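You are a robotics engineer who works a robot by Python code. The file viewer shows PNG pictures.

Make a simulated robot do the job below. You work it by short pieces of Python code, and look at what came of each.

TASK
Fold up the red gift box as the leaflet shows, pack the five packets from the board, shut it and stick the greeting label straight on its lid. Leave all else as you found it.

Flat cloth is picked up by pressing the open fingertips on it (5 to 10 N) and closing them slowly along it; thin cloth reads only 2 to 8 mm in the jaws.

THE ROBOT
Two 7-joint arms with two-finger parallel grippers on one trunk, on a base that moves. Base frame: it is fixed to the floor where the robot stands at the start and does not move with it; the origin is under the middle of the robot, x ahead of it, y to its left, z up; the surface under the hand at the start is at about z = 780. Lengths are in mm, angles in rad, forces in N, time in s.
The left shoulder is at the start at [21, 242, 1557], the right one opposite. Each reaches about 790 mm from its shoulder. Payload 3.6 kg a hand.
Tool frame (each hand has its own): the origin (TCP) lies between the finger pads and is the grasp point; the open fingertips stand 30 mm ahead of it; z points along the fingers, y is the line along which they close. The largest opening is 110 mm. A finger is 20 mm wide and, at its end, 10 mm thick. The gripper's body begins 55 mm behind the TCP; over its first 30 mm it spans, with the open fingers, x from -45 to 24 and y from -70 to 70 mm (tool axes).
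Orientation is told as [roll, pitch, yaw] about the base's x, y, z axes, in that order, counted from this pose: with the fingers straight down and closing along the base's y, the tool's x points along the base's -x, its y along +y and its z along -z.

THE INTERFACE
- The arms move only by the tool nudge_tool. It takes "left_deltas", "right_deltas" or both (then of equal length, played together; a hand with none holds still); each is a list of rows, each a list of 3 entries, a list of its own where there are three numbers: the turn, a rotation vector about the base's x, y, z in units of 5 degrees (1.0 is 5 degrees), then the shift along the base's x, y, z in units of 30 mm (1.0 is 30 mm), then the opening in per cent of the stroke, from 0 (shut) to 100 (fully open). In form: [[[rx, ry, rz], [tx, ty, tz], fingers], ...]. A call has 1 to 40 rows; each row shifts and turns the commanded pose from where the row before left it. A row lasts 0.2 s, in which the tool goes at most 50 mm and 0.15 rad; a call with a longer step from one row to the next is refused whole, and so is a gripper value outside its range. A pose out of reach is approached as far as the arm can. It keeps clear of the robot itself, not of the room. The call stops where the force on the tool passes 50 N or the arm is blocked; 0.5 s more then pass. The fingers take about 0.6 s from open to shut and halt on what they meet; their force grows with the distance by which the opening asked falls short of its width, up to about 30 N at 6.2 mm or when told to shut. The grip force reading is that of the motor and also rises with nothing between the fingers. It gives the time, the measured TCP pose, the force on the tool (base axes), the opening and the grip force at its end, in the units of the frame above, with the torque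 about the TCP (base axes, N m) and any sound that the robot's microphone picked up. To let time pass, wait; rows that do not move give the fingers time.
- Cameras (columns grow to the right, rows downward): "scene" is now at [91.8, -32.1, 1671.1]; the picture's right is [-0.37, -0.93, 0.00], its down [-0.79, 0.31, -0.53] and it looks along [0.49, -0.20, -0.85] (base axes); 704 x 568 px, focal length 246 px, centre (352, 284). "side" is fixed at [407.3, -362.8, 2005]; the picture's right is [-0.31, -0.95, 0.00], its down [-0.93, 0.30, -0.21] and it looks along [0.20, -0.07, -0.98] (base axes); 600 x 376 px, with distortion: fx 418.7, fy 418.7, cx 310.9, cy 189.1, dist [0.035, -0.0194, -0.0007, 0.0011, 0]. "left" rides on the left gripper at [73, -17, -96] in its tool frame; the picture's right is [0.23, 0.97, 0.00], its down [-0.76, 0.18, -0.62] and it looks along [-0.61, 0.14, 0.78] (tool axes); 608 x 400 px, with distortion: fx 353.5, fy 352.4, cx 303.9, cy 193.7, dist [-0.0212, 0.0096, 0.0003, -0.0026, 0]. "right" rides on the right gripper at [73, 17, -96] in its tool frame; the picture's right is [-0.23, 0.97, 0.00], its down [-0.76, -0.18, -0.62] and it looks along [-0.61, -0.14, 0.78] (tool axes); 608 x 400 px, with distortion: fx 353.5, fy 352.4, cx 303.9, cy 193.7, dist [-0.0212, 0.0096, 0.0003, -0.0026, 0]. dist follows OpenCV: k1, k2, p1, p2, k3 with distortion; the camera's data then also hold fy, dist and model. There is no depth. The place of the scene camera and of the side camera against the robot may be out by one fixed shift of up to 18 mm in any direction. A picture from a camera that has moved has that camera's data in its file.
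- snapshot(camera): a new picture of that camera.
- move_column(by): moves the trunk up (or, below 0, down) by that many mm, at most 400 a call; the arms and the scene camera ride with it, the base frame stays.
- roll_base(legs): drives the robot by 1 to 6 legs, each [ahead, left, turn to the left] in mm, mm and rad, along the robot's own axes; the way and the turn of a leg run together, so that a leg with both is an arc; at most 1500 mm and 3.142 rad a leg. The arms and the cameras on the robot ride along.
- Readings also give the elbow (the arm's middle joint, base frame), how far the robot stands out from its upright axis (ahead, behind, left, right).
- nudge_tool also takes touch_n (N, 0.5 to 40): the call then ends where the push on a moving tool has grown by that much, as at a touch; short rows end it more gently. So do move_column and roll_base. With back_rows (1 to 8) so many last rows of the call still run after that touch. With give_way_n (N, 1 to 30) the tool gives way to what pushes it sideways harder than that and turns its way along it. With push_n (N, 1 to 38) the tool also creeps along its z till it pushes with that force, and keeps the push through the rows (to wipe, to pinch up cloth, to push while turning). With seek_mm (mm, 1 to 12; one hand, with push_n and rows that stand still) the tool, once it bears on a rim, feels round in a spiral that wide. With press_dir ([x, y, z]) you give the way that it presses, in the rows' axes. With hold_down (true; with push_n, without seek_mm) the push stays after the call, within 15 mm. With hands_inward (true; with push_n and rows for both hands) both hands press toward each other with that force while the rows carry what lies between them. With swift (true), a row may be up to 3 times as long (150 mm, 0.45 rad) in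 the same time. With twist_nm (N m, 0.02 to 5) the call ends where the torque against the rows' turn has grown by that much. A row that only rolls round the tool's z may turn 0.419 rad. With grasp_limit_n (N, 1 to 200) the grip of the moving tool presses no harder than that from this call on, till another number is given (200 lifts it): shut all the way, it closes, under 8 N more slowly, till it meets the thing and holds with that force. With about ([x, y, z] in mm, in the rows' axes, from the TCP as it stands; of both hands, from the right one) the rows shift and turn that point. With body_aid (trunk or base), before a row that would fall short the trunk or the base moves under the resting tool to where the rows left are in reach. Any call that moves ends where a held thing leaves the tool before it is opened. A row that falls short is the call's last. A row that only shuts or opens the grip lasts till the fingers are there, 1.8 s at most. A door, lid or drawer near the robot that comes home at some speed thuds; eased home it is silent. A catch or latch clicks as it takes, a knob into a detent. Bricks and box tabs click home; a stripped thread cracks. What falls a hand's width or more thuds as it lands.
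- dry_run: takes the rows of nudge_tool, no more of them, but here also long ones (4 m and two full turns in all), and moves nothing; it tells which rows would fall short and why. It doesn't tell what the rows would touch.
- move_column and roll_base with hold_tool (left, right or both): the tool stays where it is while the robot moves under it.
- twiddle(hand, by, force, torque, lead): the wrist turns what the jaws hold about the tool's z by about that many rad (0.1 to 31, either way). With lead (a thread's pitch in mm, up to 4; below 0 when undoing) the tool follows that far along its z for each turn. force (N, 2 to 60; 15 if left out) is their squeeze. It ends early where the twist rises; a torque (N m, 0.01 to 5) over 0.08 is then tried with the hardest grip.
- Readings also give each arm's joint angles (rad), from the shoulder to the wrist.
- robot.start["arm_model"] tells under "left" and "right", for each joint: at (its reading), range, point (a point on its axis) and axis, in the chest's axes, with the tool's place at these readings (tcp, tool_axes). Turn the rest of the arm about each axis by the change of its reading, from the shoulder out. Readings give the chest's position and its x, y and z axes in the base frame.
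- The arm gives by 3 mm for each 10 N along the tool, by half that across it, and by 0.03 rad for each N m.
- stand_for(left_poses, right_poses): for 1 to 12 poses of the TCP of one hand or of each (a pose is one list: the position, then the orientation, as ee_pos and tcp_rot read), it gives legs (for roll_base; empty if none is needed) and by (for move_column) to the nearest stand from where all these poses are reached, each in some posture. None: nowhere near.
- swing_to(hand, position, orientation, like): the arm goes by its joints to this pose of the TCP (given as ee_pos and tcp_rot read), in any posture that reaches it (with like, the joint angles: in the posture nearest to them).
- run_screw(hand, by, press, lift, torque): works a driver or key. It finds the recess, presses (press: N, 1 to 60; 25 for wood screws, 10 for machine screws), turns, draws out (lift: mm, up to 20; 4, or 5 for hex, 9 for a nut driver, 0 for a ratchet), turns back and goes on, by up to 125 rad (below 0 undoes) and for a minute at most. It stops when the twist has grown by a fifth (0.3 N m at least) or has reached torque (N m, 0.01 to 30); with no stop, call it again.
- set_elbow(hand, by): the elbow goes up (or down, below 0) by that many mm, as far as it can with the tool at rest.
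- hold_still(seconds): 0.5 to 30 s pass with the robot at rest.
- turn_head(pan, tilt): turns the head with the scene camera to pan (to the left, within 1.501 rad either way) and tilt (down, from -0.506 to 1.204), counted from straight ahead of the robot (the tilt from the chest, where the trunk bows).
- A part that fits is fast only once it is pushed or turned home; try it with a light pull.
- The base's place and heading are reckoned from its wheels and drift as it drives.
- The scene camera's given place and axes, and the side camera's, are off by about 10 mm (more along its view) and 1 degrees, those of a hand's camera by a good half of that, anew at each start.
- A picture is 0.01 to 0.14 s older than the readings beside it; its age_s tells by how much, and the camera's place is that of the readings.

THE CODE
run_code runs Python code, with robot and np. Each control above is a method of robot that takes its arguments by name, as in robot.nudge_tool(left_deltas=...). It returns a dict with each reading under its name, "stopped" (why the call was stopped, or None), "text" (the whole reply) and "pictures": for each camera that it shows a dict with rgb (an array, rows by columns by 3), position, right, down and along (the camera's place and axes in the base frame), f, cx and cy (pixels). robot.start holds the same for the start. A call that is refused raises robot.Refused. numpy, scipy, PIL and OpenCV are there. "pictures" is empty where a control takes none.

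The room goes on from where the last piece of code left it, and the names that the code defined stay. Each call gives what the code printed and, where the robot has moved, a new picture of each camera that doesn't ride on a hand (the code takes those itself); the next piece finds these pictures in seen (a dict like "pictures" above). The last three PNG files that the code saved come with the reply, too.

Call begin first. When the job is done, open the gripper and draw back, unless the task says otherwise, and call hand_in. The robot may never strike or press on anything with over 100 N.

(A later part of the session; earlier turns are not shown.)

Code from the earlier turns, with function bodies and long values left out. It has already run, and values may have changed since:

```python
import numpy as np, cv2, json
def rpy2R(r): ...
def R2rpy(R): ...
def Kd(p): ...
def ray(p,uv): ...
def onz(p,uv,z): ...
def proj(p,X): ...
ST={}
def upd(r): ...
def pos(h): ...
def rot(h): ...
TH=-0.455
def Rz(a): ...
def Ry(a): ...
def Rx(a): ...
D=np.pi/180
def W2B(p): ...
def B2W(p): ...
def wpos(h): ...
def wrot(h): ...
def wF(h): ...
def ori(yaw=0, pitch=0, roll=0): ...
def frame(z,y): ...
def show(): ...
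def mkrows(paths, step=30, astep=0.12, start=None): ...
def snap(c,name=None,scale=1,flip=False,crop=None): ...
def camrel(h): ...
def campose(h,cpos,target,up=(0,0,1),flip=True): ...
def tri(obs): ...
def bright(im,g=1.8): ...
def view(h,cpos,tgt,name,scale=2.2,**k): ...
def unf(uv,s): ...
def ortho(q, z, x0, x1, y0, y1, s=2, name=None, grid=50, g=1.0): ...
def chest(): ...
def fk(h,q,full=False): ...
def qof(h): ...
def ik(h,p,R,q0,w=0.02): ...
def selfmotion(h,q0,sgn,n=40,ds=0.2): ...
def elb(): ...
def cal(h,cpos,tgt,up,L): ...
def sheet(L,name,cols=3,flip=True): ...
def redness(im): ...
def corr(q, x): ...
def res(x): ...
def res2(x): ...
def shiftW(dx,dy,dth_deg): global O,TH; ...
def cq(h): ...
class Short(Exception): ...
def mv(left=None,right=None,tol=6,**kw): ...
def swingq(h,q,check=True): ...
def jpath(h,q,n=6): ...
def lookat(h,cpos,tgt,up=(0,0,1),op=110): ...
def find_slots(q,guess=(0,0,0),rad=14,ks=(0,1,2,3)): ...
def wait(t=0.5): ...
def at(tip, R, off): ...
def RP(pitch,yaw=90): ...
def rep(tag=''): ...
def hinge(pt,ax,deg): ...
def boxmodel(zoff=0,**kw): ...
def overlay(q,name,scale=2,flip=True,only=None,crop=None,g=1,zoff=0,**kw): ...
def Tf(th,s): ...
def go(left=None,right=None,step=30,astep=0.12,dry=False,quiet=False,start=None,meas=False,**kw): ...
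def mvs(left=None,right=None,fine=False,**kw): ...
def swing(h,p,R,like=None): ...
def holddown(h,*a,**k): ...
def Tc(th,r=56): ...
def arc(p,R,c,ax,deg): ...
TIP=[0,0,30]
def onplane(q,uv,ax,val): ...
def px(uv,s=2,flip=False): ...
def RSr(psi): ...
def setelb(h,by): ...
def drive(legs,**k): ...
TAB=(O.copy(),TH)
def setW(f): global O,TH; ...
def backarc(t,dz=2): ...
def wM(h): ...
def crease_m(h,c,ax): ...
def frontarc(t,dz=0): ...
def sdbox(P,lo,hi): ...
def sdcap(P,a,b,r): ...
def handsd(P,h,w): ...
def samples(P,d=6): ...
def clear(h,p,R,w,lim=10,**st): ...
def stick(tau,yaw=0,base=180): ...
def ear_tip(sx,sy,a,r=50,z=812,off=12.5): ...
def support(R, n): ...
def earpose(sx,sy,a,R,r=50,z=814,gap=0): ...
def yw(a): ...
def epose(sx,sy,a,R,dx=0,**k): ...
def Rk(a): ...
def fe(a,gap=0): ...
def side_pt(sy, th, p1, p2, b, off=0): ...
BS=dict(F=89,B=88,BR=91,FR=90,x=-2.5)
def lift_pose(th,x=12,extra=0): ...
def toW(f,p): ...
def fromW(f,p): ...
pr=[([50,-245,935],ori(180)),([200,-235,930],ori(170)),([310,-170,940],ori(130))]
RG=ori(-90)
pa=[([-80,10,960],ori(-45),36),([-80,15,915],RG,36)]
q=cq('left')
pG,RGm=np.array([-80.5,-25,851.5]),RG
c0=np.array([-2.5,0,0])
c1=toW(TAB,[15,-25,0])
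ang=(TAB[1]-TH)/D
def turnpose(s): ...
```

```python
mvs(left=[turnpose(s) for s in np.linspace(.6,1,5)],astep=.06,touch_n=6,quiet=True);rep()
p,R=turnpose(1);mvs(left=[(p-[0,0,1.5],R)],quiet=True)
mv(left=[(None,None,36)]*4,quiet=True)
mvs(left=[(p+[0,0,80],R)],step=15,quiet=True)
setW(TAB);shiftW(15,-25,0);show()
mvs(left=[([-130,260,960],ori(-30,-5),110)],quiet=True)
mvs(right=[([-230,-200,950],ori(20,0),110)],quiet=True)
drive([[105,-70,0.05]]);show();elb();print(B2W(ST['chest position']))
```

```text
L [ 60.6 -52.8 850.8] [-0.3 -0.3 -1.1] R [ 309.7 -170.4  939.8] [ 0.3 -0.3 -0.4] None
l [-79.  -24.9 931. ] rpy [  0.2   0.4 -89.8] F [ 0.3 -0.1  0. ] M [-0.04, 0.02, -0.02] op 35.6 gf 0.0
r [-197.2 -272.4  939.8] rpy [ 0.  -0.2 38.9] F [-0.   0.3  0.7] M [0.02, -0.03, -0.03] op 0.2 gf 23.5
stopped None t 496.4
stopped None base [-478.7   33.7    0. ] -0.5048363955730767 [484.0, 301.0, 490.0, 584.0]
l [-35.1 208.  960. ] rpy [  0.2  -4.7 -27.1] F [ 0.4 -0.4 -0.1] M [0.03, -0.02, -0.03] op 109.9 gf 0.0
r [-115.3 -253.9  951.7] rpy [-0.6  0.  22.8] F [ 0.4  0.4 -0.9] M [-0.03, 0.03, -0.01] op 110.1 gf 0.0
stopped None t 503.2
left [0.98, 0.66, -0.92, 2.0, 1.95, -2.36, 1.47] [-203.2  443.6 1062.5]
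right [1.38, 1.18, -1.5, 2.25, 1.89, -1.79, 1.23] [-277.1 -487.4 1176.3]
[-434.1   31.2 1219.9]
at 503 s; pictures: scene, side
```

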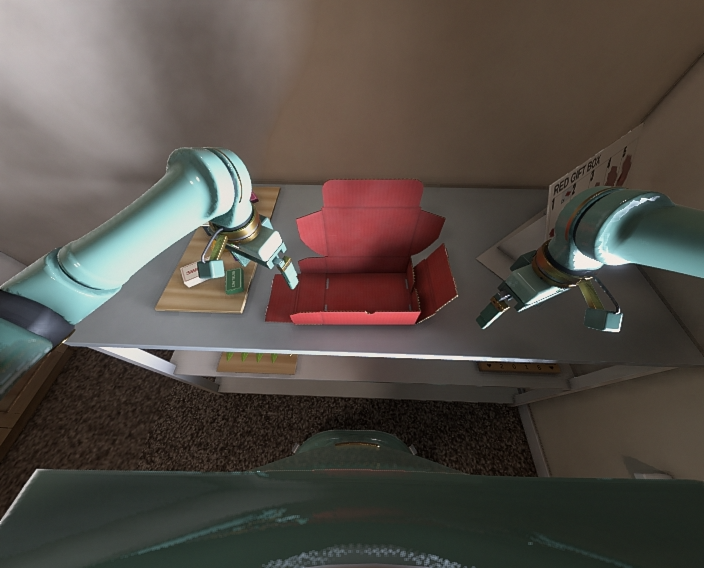

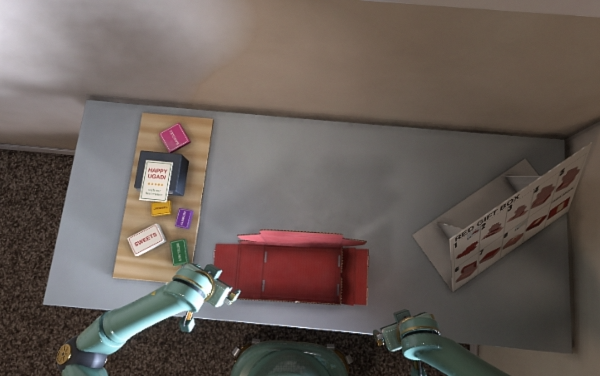

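```python
BS=dict(F=88,B=86,BR=91,FR=90,SR=62,PR=4,IR=4)
def look(h,cpos,tgt,op=110,via=None,up=(0,0,1)):
    p,R=campose(h,np.array(cpos,float),tgt,up=up)
    c=clear(h,p,R,op,lim=15,**BS)
    if c: raise Short('too near '+str(c))
    mvs(**{h:(via or [])+[(p,R,op)]},quiet=True)
    return cq(h)
q=look('right',[-170,-10,1050],[50,0,780],via=[([-130,-200,980],None)]);elb()
overlay(q,'a',**BS,zoff=1.2)
ortho(q,783.2,-120,120,-250,280,3,'b');
```

```text
left [0.98, 0.66, -0.92, 2.0, 1.95, -2.36, 1.47] [-202.3  443.9 1063.8]
right [1.5, 0.36, -1.61, 1.94, 1.94, -1.86, 1.9] [-123.4 -296.3 1158.1]
at 506 s; pictures: scene, side, a.png, b.png
```

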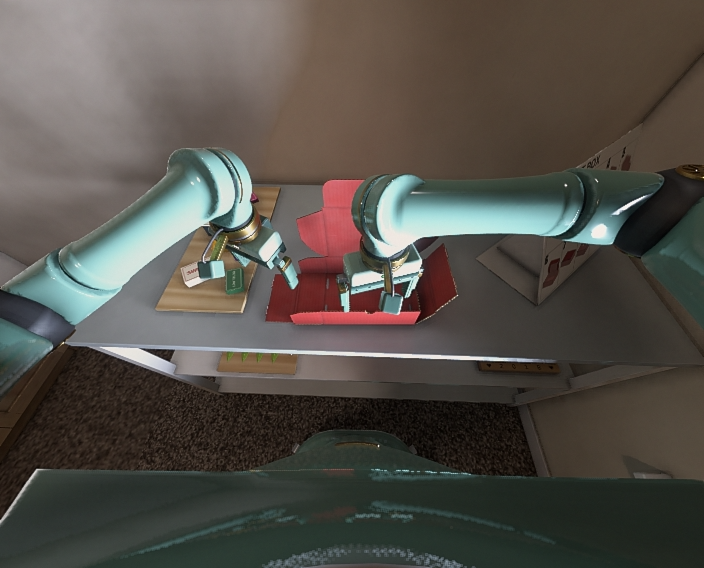

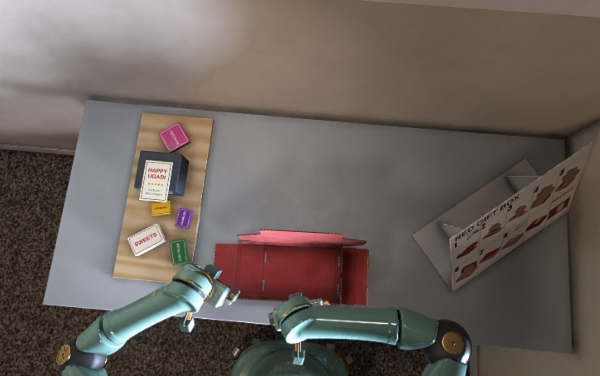

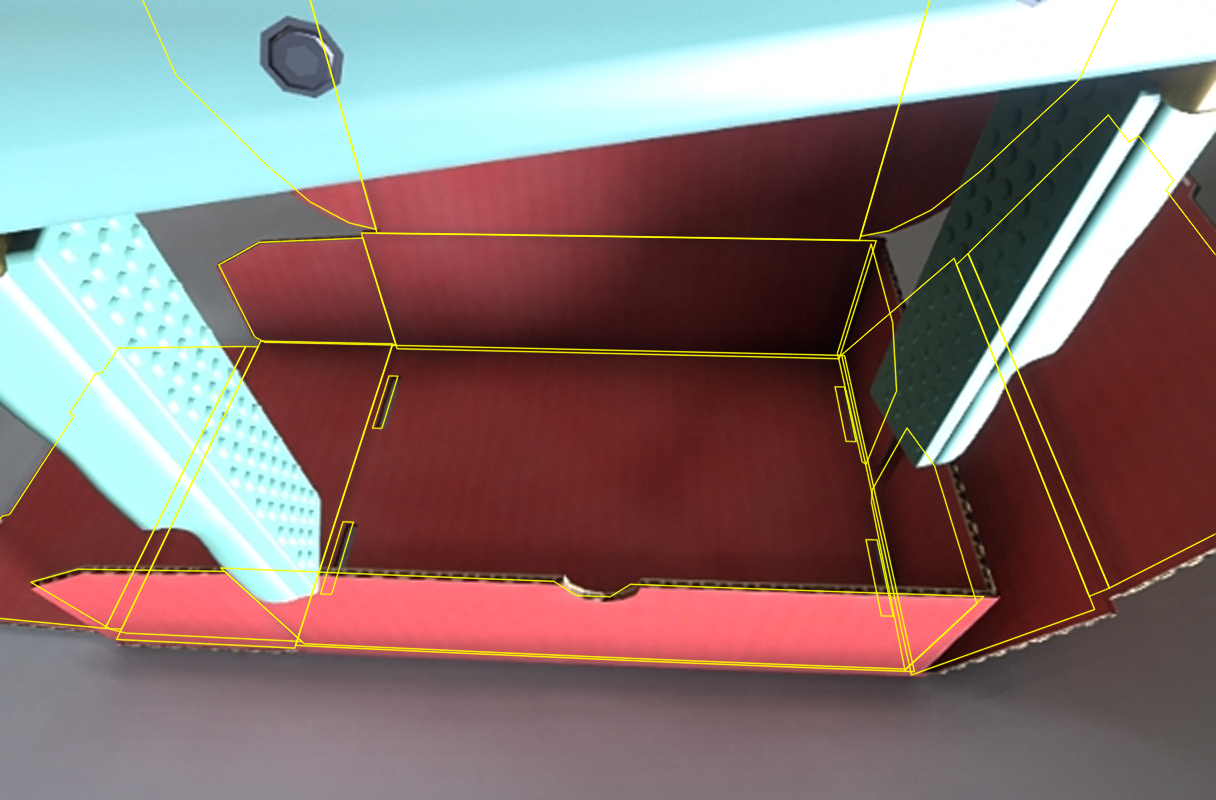

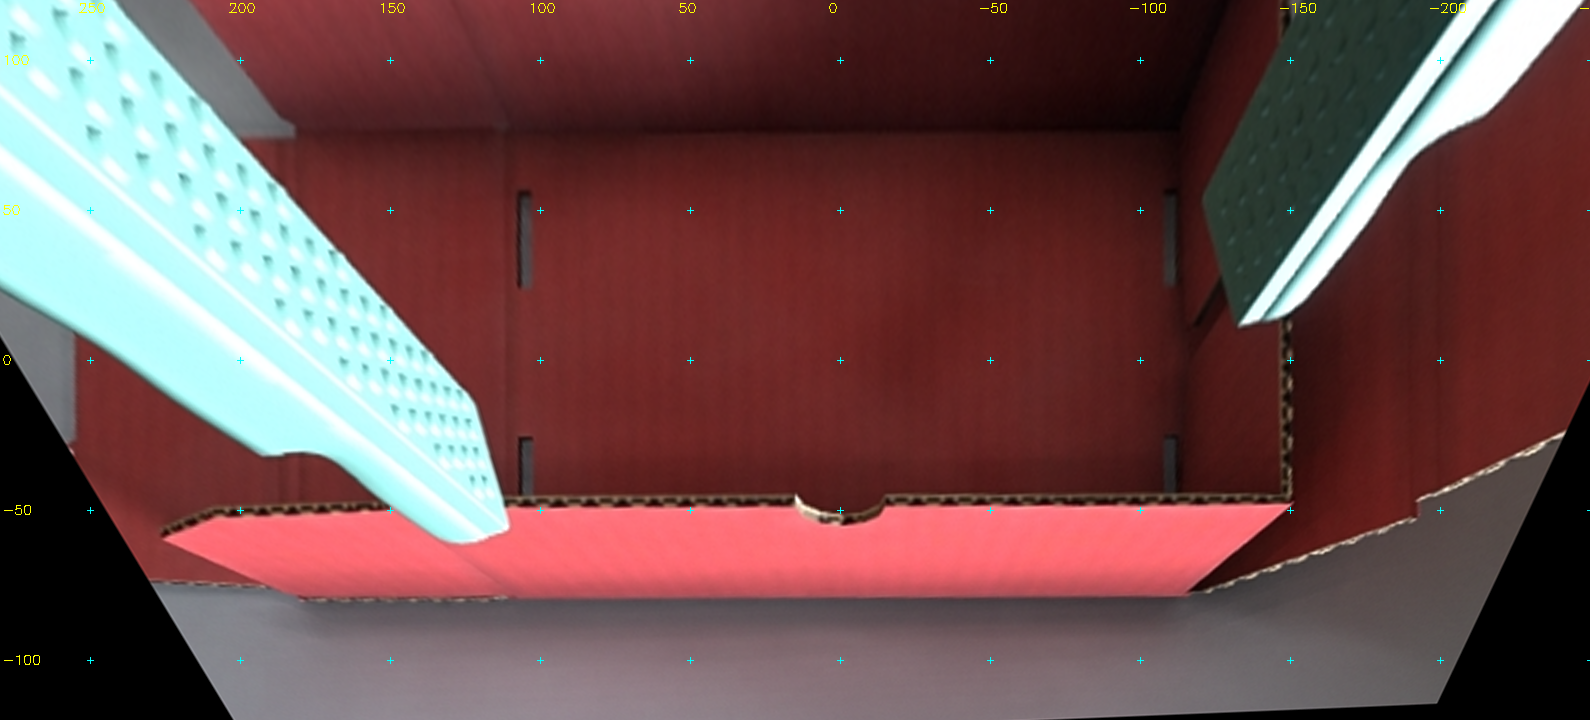

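```python
shiftW(0,-2.5,0.2);BS.update(SR=60)
RHR=ori(0,-4);pHR=at([-5,-35,783],RHR,TIP);print(clear('right',pHR,RHR,0,**BS))
def lst(tau,yaw=0): return Rz(yaw*D)@Rx(-tau*D)@ori(0)
def le(sx,a,gap=0):
    if sx>0: R=lst(50,float(np.interp(a,[60,131],[0,12])))
    else: R=lst(float(np.interp(a,[0,131],[35,45])))
    return epose(sx,1,a,R,0,r=float(np.interp(a,[0,90,131],[58,48,50])),z=float(np.interp(a,[0,30,90,131],[799,800,811,812])),gap=gap)
for sx,n in((1,'BL'),(-1,'FL')):
    for a in(0,30,60,90,110,131): print(n,a,le(sx,a)[0],clear('left',*le(sx,a),0,**{**BS,'BL':91,n:a}))
mvs(right=[(pHR+[-15,0,110],RHR,0),(pHR+[0,0,15],RHR,0)],quiet=True)
mv(right=[(pHR+[0,0,-6],RHR)],step=2,touch_n=3,quiet=True)
holddown('right',14);show();elb()
p,R=le(1,0,14)
pa=[([20,250,900],R,0),(p+[0,35,50],R),(p,R)]
go(left=pa+[le(1,a) for a in(0,45,90,131)],dry=True);
```

```text
['fing-floor -1']
BL 0 [ 88.2 191.  818.3] ['fing-BL -3', 'fing-SL 8']
BL 30 [ 61.  186.9 819.3] ['fing-BL 0', 'fing-SL 9']
BL 60 [ 38.5 168.9 824.8] ['fing-BL 1']
BL 90 [ 27.  141.4 830.3] ['fing-BL 1']
BL 110 [ 24.3 125.  830.8] ['fing-BL 2']
BL 131 [ 26.8 108.5 831.3] ['fing-BL 2']
FL 0 [-88.2 185.2 823.6] ['fing-FL -2']
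FL 30 [-61.7 182.5 823.9] ['fing-FL 1']
FL 60 [-39.  166.  828.6] ['fing-FL 1']
FL 90 [-29.  138.7 833.3] ['fing-FL 0']
FL 110 [-27.  124.7 833.3] ['fing-FL 2']
FL 131 [-30.6 108.3 833.2] ['fing-FL 1']
l [-36.3 210.6 959.4] rpy [  0.2  -4.8 -27.3] F [-0.6  0.7 -0.5] M [-0.02, 0.0, -0.01] op 109.9 gf 0.1
r [ -6.6 -32.7 814.9] rpy [ 0.1 -4.  -0. ] F [-2.   0.3 12.7] M [0.03, 0.16, 0.05] op 0.0 gf 17.4
stopped None t 512.2
left [0.98, 0.66, -0.92, 2.0, 1.95, -2.36, 1.47] [-203.3  445.3 1062.5]
right [1.21, 0.33, -1.59, 1.47, 1.53, -1.59, 1.67] [-146.7 -282.  1074.2]
23 every row is in reach
at 512 s; pictures: scene, side
```

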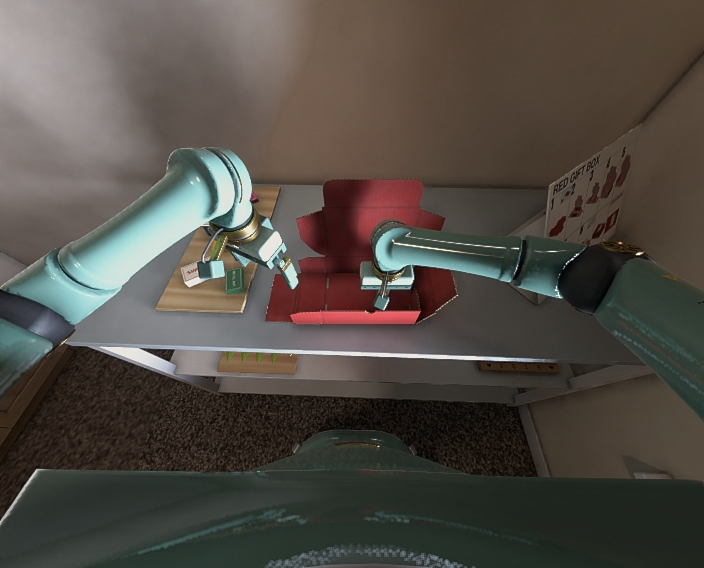

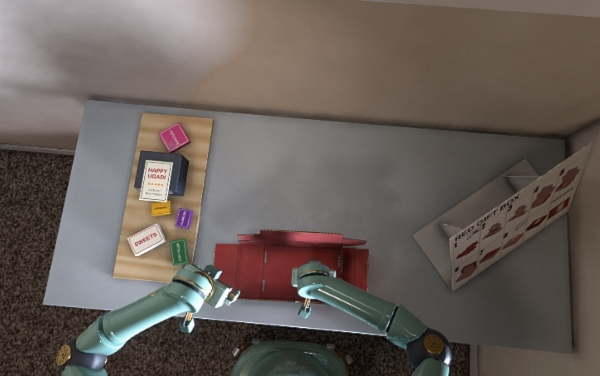

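```python
mvs(left=pa[:1],quiet=True);mvs(left=pa[1:],step=15,quiet=True,fine=True,touch_n=5);rep();elb()
for aa in((0,15,30,45),(60,75,90),(100,110,120,131)):
    r=mvs(left=[le(1,a) for a in aa],step=4,quiet=True,touch_n=8);rep(aa[-1])
    if r['stopped']: break
q=cq('left');overlay(q,'a',**{**BS,'BL':131});
if not r['stopped']:
    mvs(left=[le(1,a) for a in(115,100,85)]+[le(1,85,25)],step=8,quiet=True)
    q=cq('left');overlay(q,'b',**{**BS,'BL':90});
```

```text
L [101.9 188.5 818.4] [0.1 0.  0.6] R [ -6.5 -32.6 814.9] [-2.2 -0.  14.9] None
left [0.91, 0.23, -0.39, 0.63, 1.84, -1.7, 0.39] [-173.3  334.8 1020.9]
right [1.21, 0.32, -1.59, 1.46, 1.53, -1.59, 1.67] [-147.6 -280.7 1077.9]
45 L [ 47.9 179.2 819.9] [ 1.1  0.8 -0.4] R [ -6.5 -32.6 814.8] [-2.1 -0.3 15.8] None
90 L [ 27.1 141.5 830.5] [-0.5  0.4 -0.1] R [ -6.5 -32.6 814.9] [-0.7  1.2 14.9] None
131 L [ 26.4 107.2 830.9] [ 1.   0.9 -0.6] R [ -6.5 -32.6 814.9] [-2.1  0.  14.6] None
at 537 s; pictures: scene, side, a.png, b.png
```

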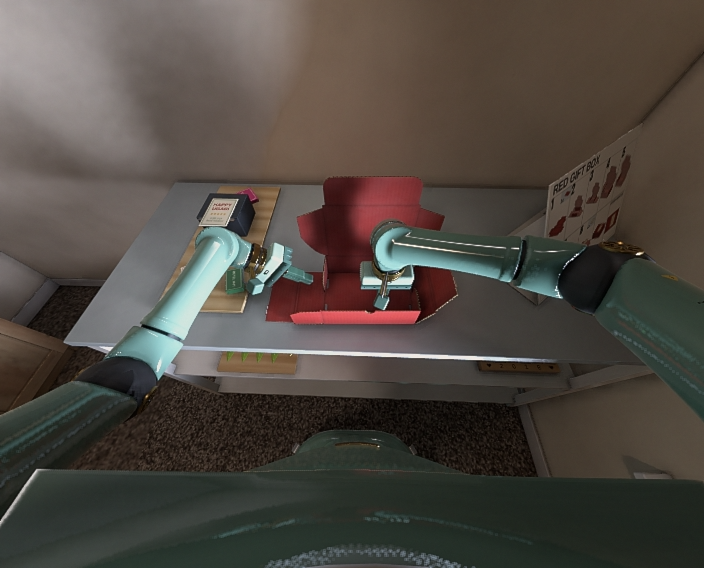

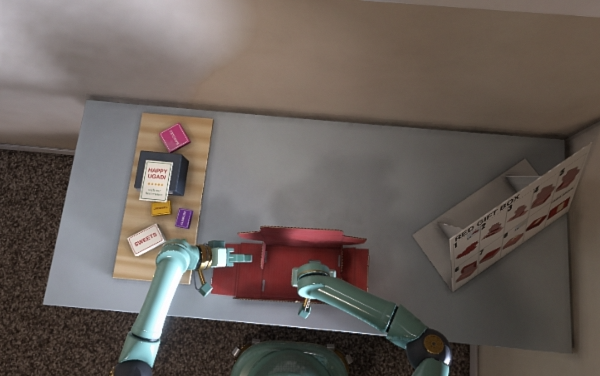

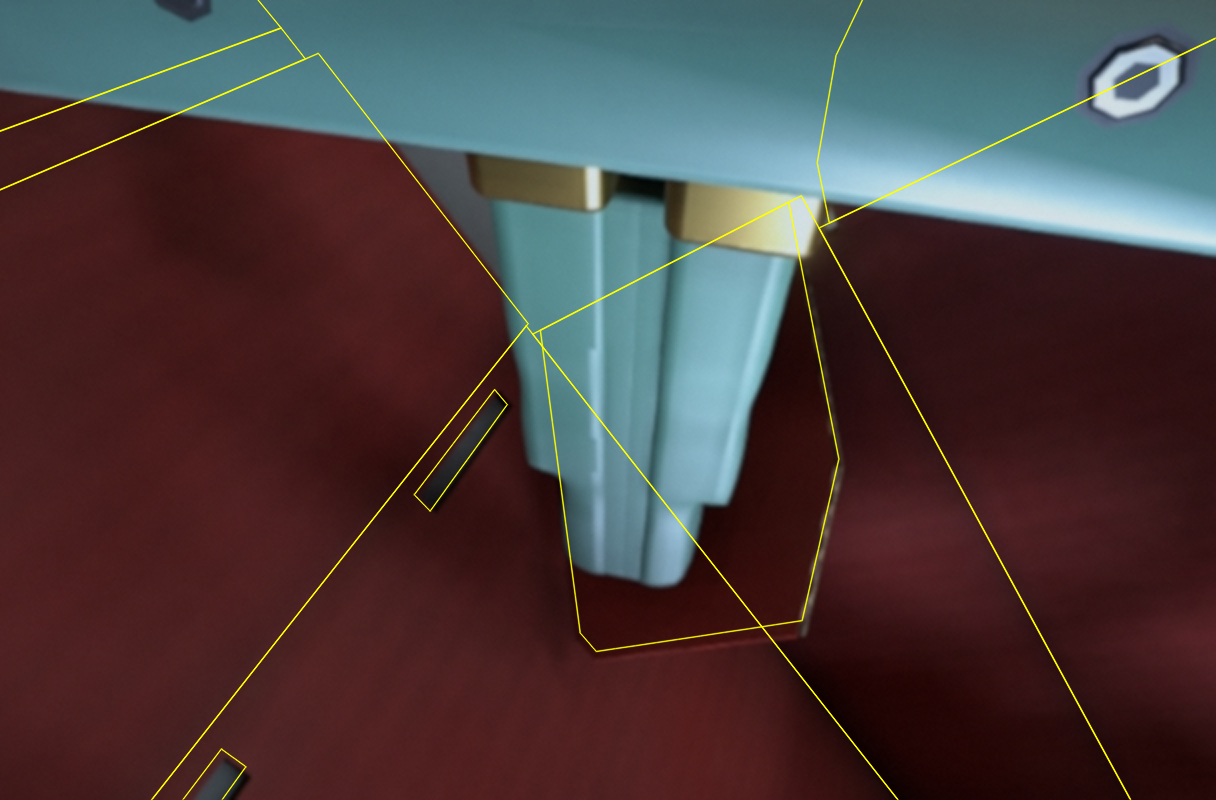

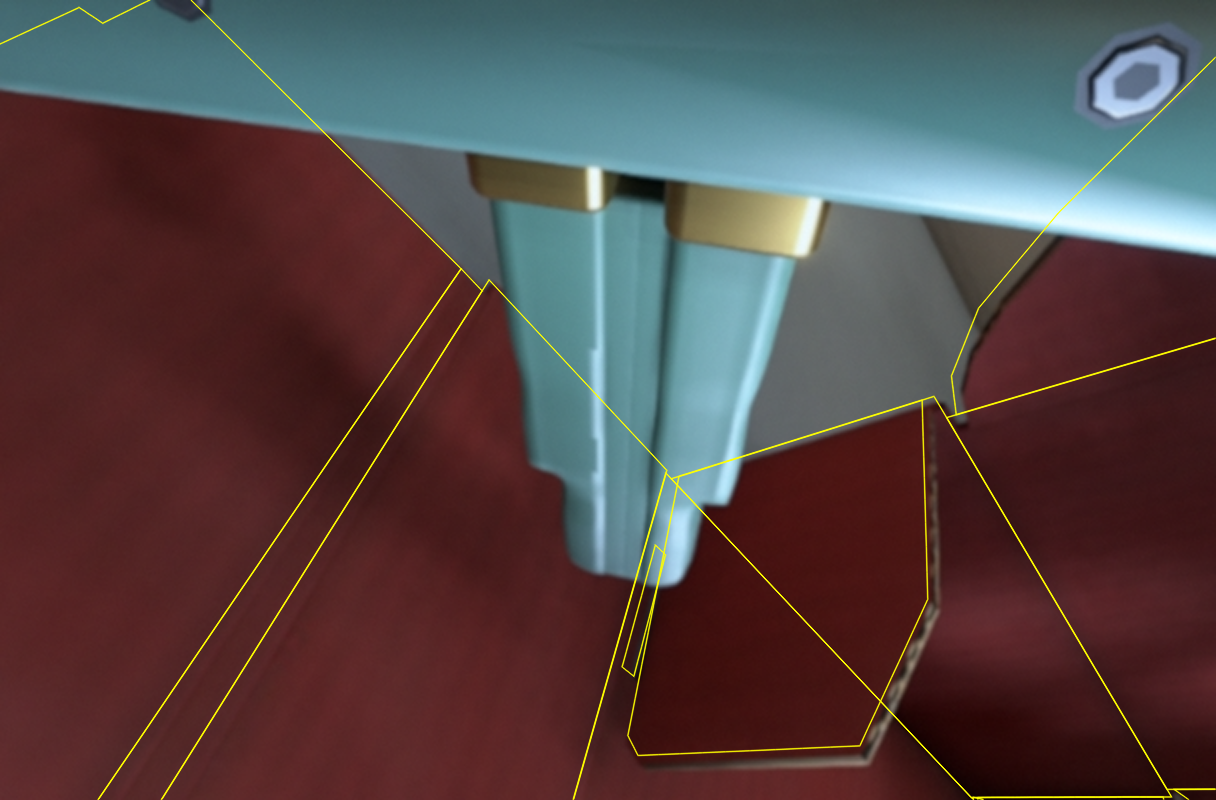

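```python
BS.update(BL=91,B=88)
p,R=le(-1,0,13)
pa=[([10,205,895],R),(p+[0,15,72],R),(p,R)]
mvs(left=pa,step=20,quiet=True,fine=True,touch_n=5);rep();elb()
for aa in((0,15,30,45),(60,75,90),(100,110,120,131)):
    r=mvs(left=[le(-1,a) for a in aa],step=4,quiet=True,touch_n=8);rep(aa[-1])
    if r['stopped']: break
if not r['stopped']:
    mvs(left=[le(-1,a) for a in(115,100,85)]+[le(-1,85,25)],step=8,quiet=True)
    mvs(left=[([-5,215,880],lst(20),60)],quiet=True)
    q=cq('left');overlay(q,'b',**{**BS,'FL':90});
```

```text
L [-100.3  183.5  822.8] [0.7 0.4 0. ] R [ -6.4 -32.6 814.9] [-1.4 -0.2 15. ] None
left [0.26, 0.6, -0.48, 1.92, 1.61, -1.65, 1.09] [-348.7  441.8  959.9]
right [1.21, 0.33, -1.59, 1.47, 1.53, -1.59, 1.67] [-148.3 -282.5 1075.7]
45 L [-48.3 175.3 825.8] [-1.   0.6 -0.5] R [ -6.4 -32.6 814.9] [-1.4  0.1 14.5] None
90 L [-26.8 137.2 833.7] [-1.   1.5 -0.7] R [ -5.5 -33.9 813.1] [-1.   0.4 15.9] None
131 L [-28.7 109.5 832.9] [ 0.5  1.1 -0.1] R [ -5.5 -33.9 813.1] [-0.9 -1.1 13.8] None
at 564 s; pictures: scene, side, b.png
```

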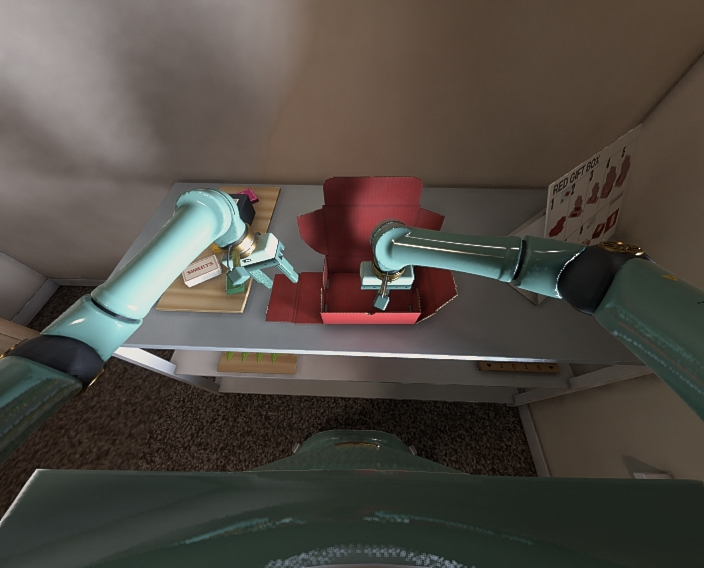

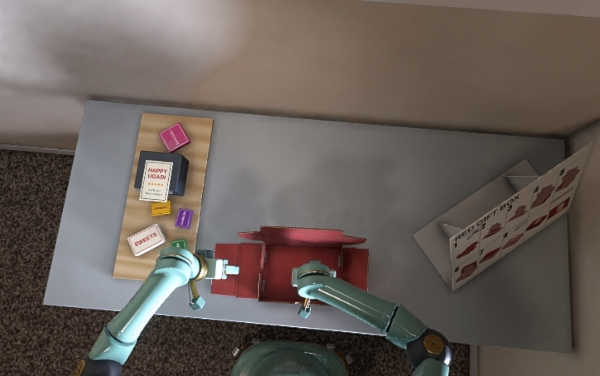

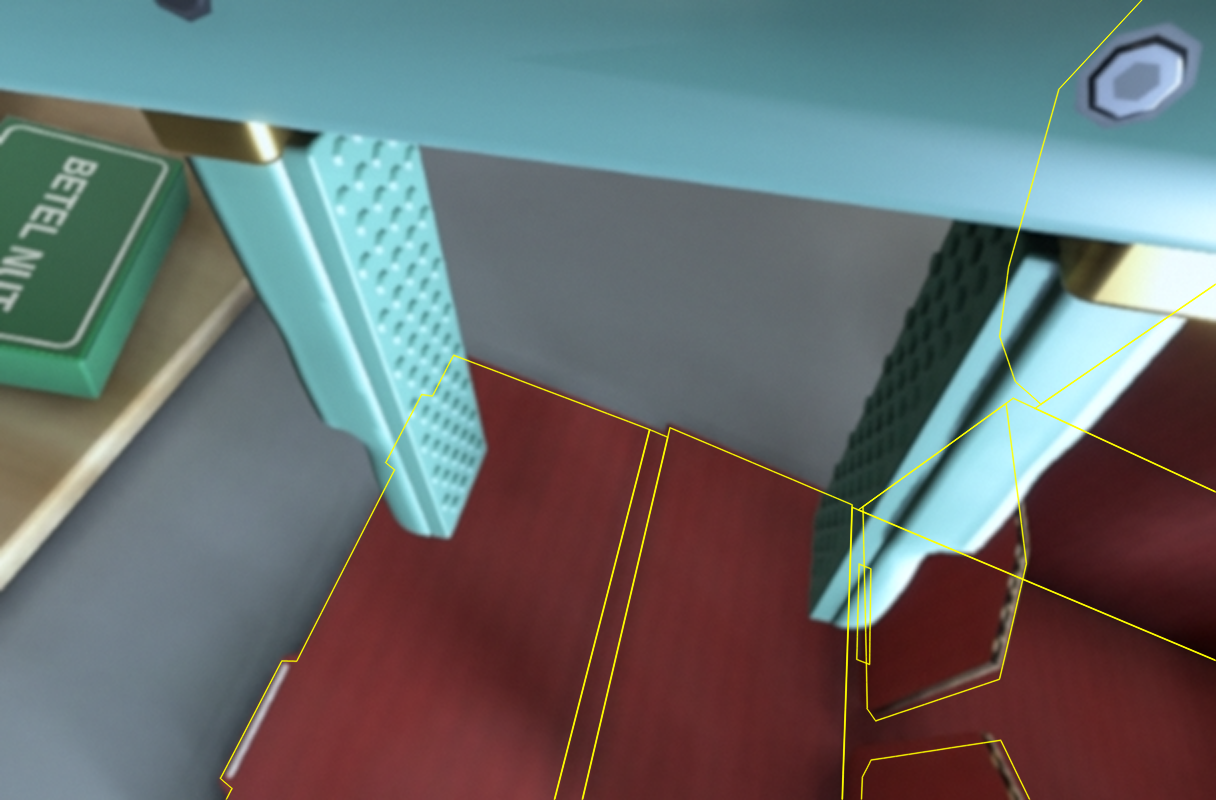

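```python
BS.update(FL=91)
R6=lst(6);oT=[0,30,30]
mvs(left=[(at([0,266,830],R6,oT),R6,60),(at([0,266,792],R6,oT),R6)],step=15,quiet=True,fine=True)
mv(left=[(at([0,266,776],R6,oT),R6)],step=1.5,touch_n=2,quiet=True);wait(.5);rep();T=wpos('left')+wrot('left')@oT;print(T)
mv(left=[(at([0,250,T[2]+.2],R6,oT),R6)],step=1,touch_n=3,quiet=True);wait(.5);rep();T=wpos('left')+wrot('left')@oT;print(T)
q=cq('left');overlay(q,'a',**BS);
```

```text
L [ -0.9 238.  814.1] [ 1.4 -0.8 -0.6] R [ -5.6 -34.  813.1] [-0.2 -0.1 15. ] None
[ -0.9 264.9 781.3]
 L [ -0.8 227.6 815.5] [-0.1  0.6  0.3] R [ -5.6 -34.  813.1] [-0.3 -0.4 15.1] None
[ -0.8 254.2 782.4]
at 574 s; pictures: scene, side, a.png
```

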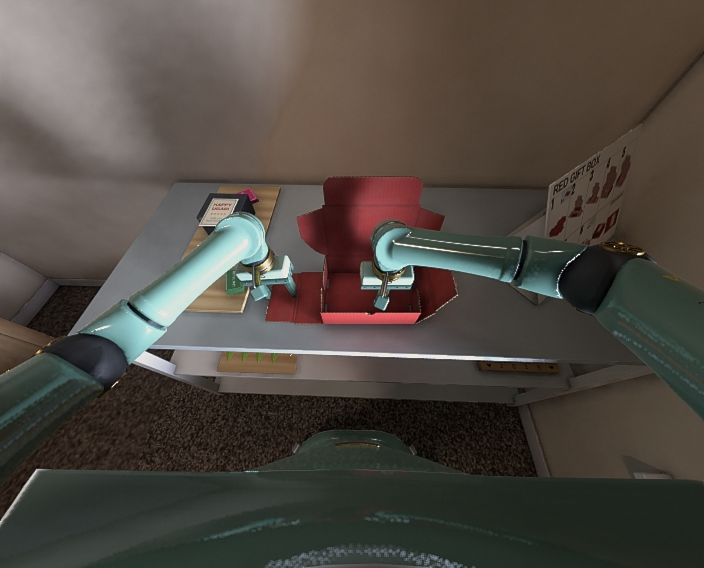

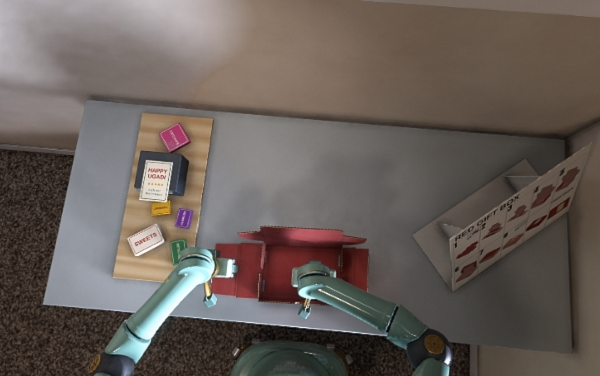

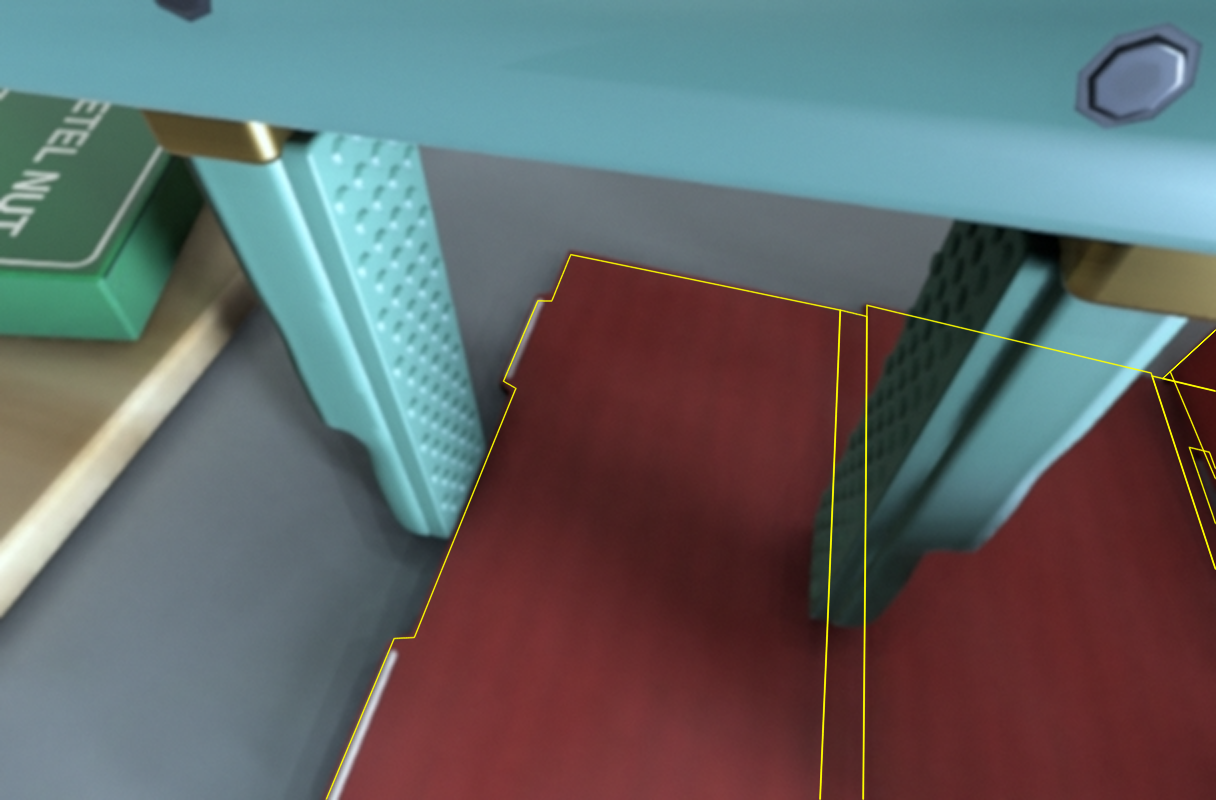

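```python
p=wpos('left');pd=(Rz(TH)@np.array([0,-1,0])).tolist()
mv(left=[(p+[0,0.3,-1],R6)],quiet=True)
p=p+[0,0,-1]
mv(left=[(p,R6)]*4+[(p+[0,0,25],R6)],step=1.5,push_n=2.5,press_dir=pd,quiet=True,meas=True);rep();T=wpos('left')+wrot('left')@oT;print(T)
q=cq('left');overlay(q,'a',**BS);
```

```text
L [ -2.1 218.9 838. ] [ 1.   0.1 -0.4] R [ -5.6 -34.  813.1] [ 0.9  0.6 15. ] None
[ -2.  245.7 805.1]
at 579 s; pictures: scene, side, a.png
```

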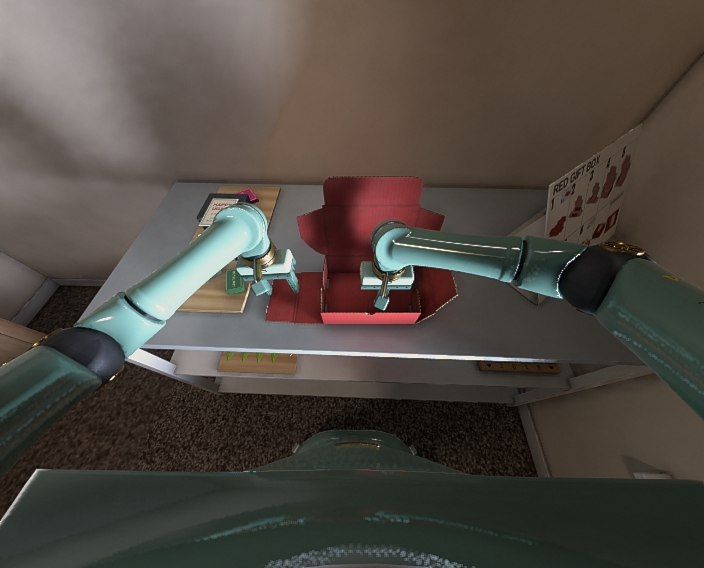

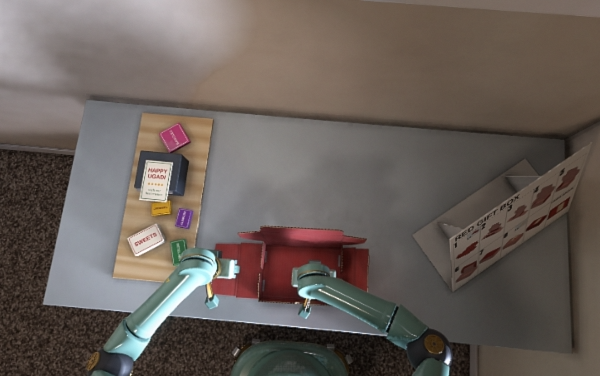

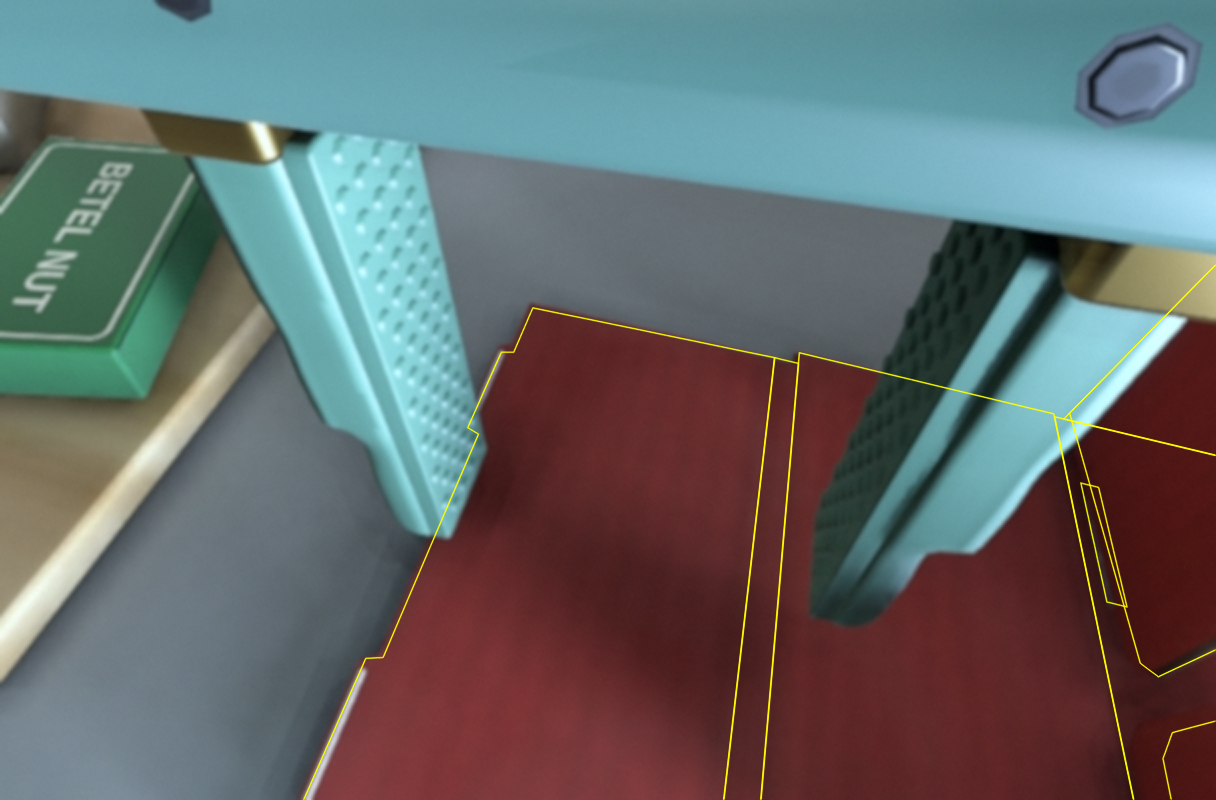

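```python
R3=lst(3);oT=[0,50,30]
mvs(left=[(at([0,264,800],R3,oT),R3,100),(at([0,264,788],R3,oT),R3)],step=15,quiet=True,fine=True)
mv(left=[(at([0,264,776],R3,oT),R3)],step=1,touch_n=2.5,quiet=True);rep();T=wpos('left')+wrot('left')@oT;print(T)
zt=T[2]
mv(left=[(at([0,250,zt-.3],R3,oT),R3)],step=1,touch_n=6,quiet=True);rep();wait(.5);rep();T=wpos('left')+wrot('left')@oT;print(T,ST['left_opening'])
```

```text
L [ -0.5 215.5 811.7] [0.6 0.9 0.3] R [ -5.6 -34.  813.1] [-0.2 -0.5 14.4] stopped in row 12 (left hand): the force on the tool changed by as much as was asked; the commanded pose now lies on the row's line, as far along as the tool got
[ -0.3 263.9 779.2]
 L [ -0.6 205.9 812.1] [0.1 1.2 1.2] R [ -5.6 -34.  813.1] [ 0.3  0.  13.5] stopped in row 14 (left hand): the force on the tool changed by as much as was asked; the commanded pose now lies on the row's line, as far along as the tool got
 L [ -0.6 205.9 812.1] [0.1 1.3 0.7] R [ -5.6 -34.  813.1] [ 0.   0.8 14.8] None
[ -0.8 254.3 779.5] 100.1
at 588 s; pictures: scene, side
```

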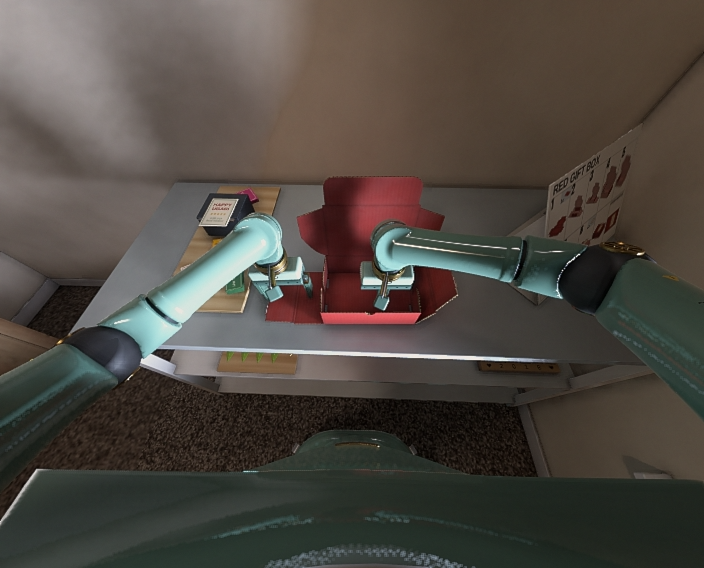

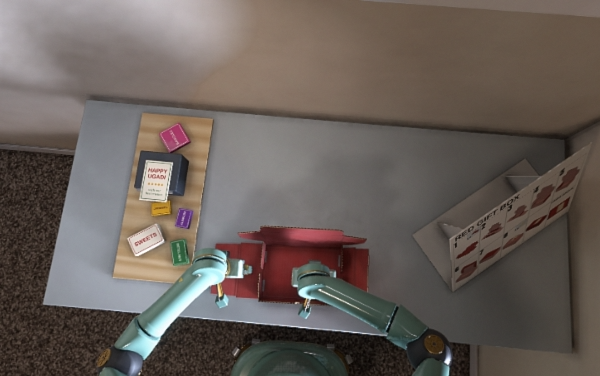

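```python
p0=wpos('left')
mv(left=[(p0+[0,-1.0,0],R3)],quiet=True,meas=True);wait(.5);rep()
mv(left=[(p0+[0,-1.3-0.0048*h*h,h],R3) for h in(3,7,12,18,25,32)],step=8,quiet=True);rep()
q=cq('left');overlay(q,'a',**BS);
```

```text
L [ -0.4 205.6 812. ] [-1.3  4.2  0.4] R [ -5.6 -34.  813.1] [ 0.8 -1.2 14.1] None
 L [ -0.2 202.  844.5] [0.8 2.9 1. ] R [ -5.5 -34.1 813.1] [-0.1 -0.7 15.6] None
at 591 s; pictures: scene, side, a.png
```

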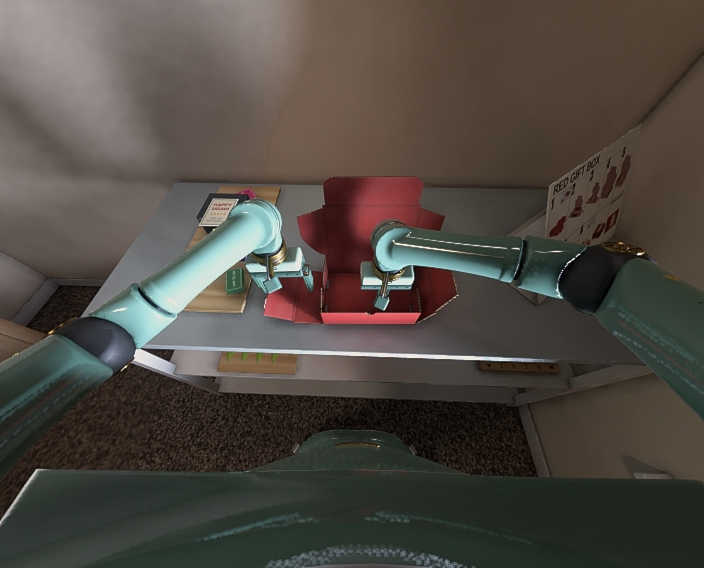

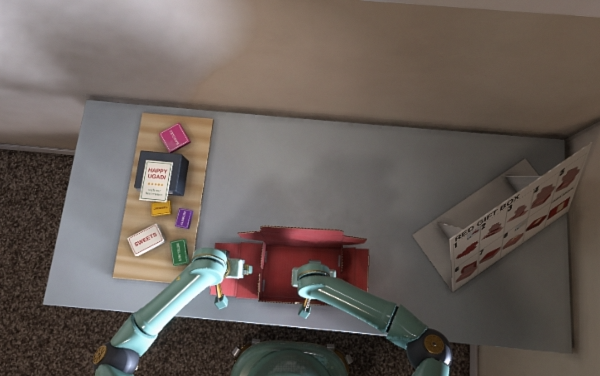

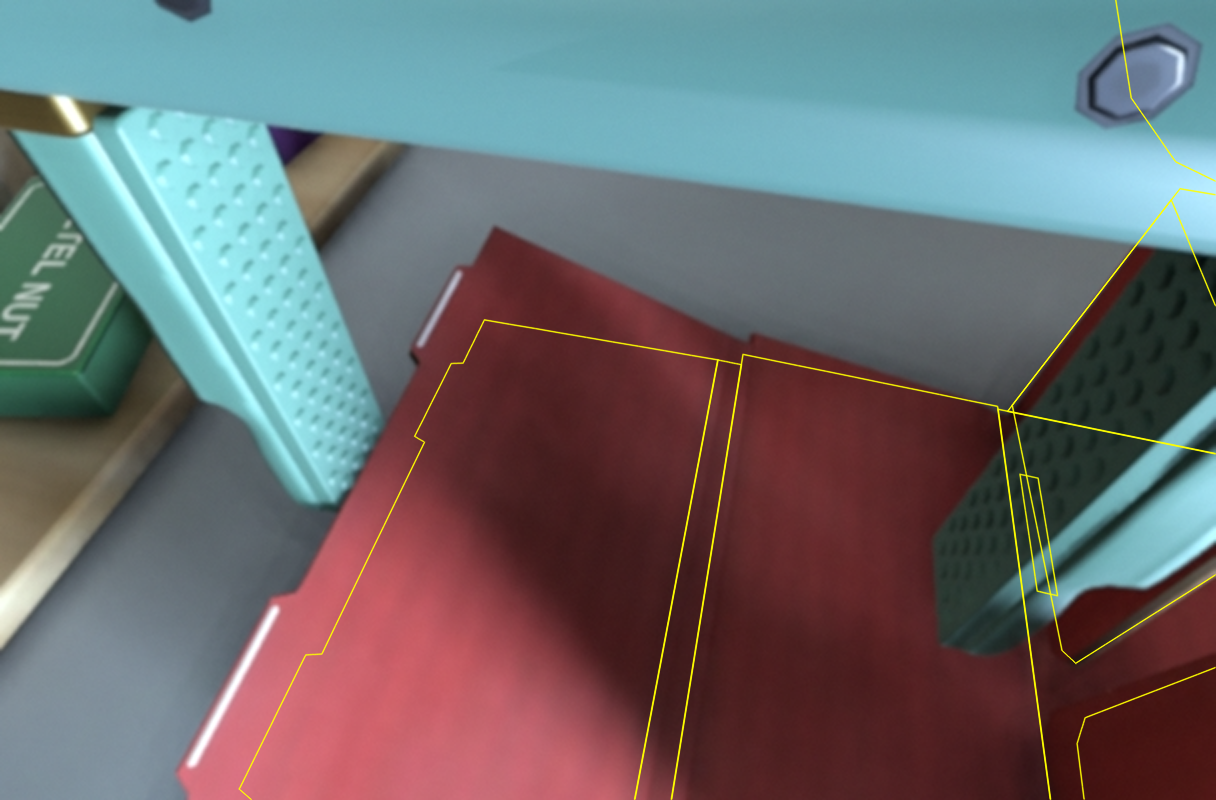

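```python
def liftL(th,tau,s,w=100,extra=0):
    ph=min(th*.45,16)+extra;R=lst(tau)
    E,n=side_pt(1,th,ph,ph,66.5)
    if th+2*ph<90-tau: T=E+s*R[:,2]
    else:
        T,n=side_pt(1,th,ph,ph,66.5-s,1.25)
    return at(T,R,[0,w/2,30]),R,w
T=wpos('left')+wrot('left')@oT;print(T,side_pt(1,9,4,4,66.5)[0])
pa=[(at(T+[0,-1,1],lst(12),oT),lst(12)),(at(T+[0,-2.5,2],lst(22),oT),lst(22)),liftL(13,26,6),liftL(18,28,9),liftL(24,30,12)]
print([ (p+R@np.array(oT)).round(1).tolist() for p,R,*_ in pa])
mvs(left=pa,step=4,astep=.05,quiet=True);rep()
q=cq('left');overlay(q,'a',**{**BS,'SL':24,'PL':11,'IL':11});
```

```text
[ -0.4 250.4 812. ] [  0.  250.6 813.7]
[[-0.4, 249.4, 813.0], [-0.4, 247.9, 814.0], [0.0, 243.7, 822.0], [0.0, 234.7, 835.6], [0.0, 221.4, 850.9]]
 L [  1.3 193.  904. ] [0.2 1.9 0.2] R [ -5.5 -34.2 813.1] [ 0.6  0.  15.4] None
at 596 s; pictures: scene, side, a.png
```

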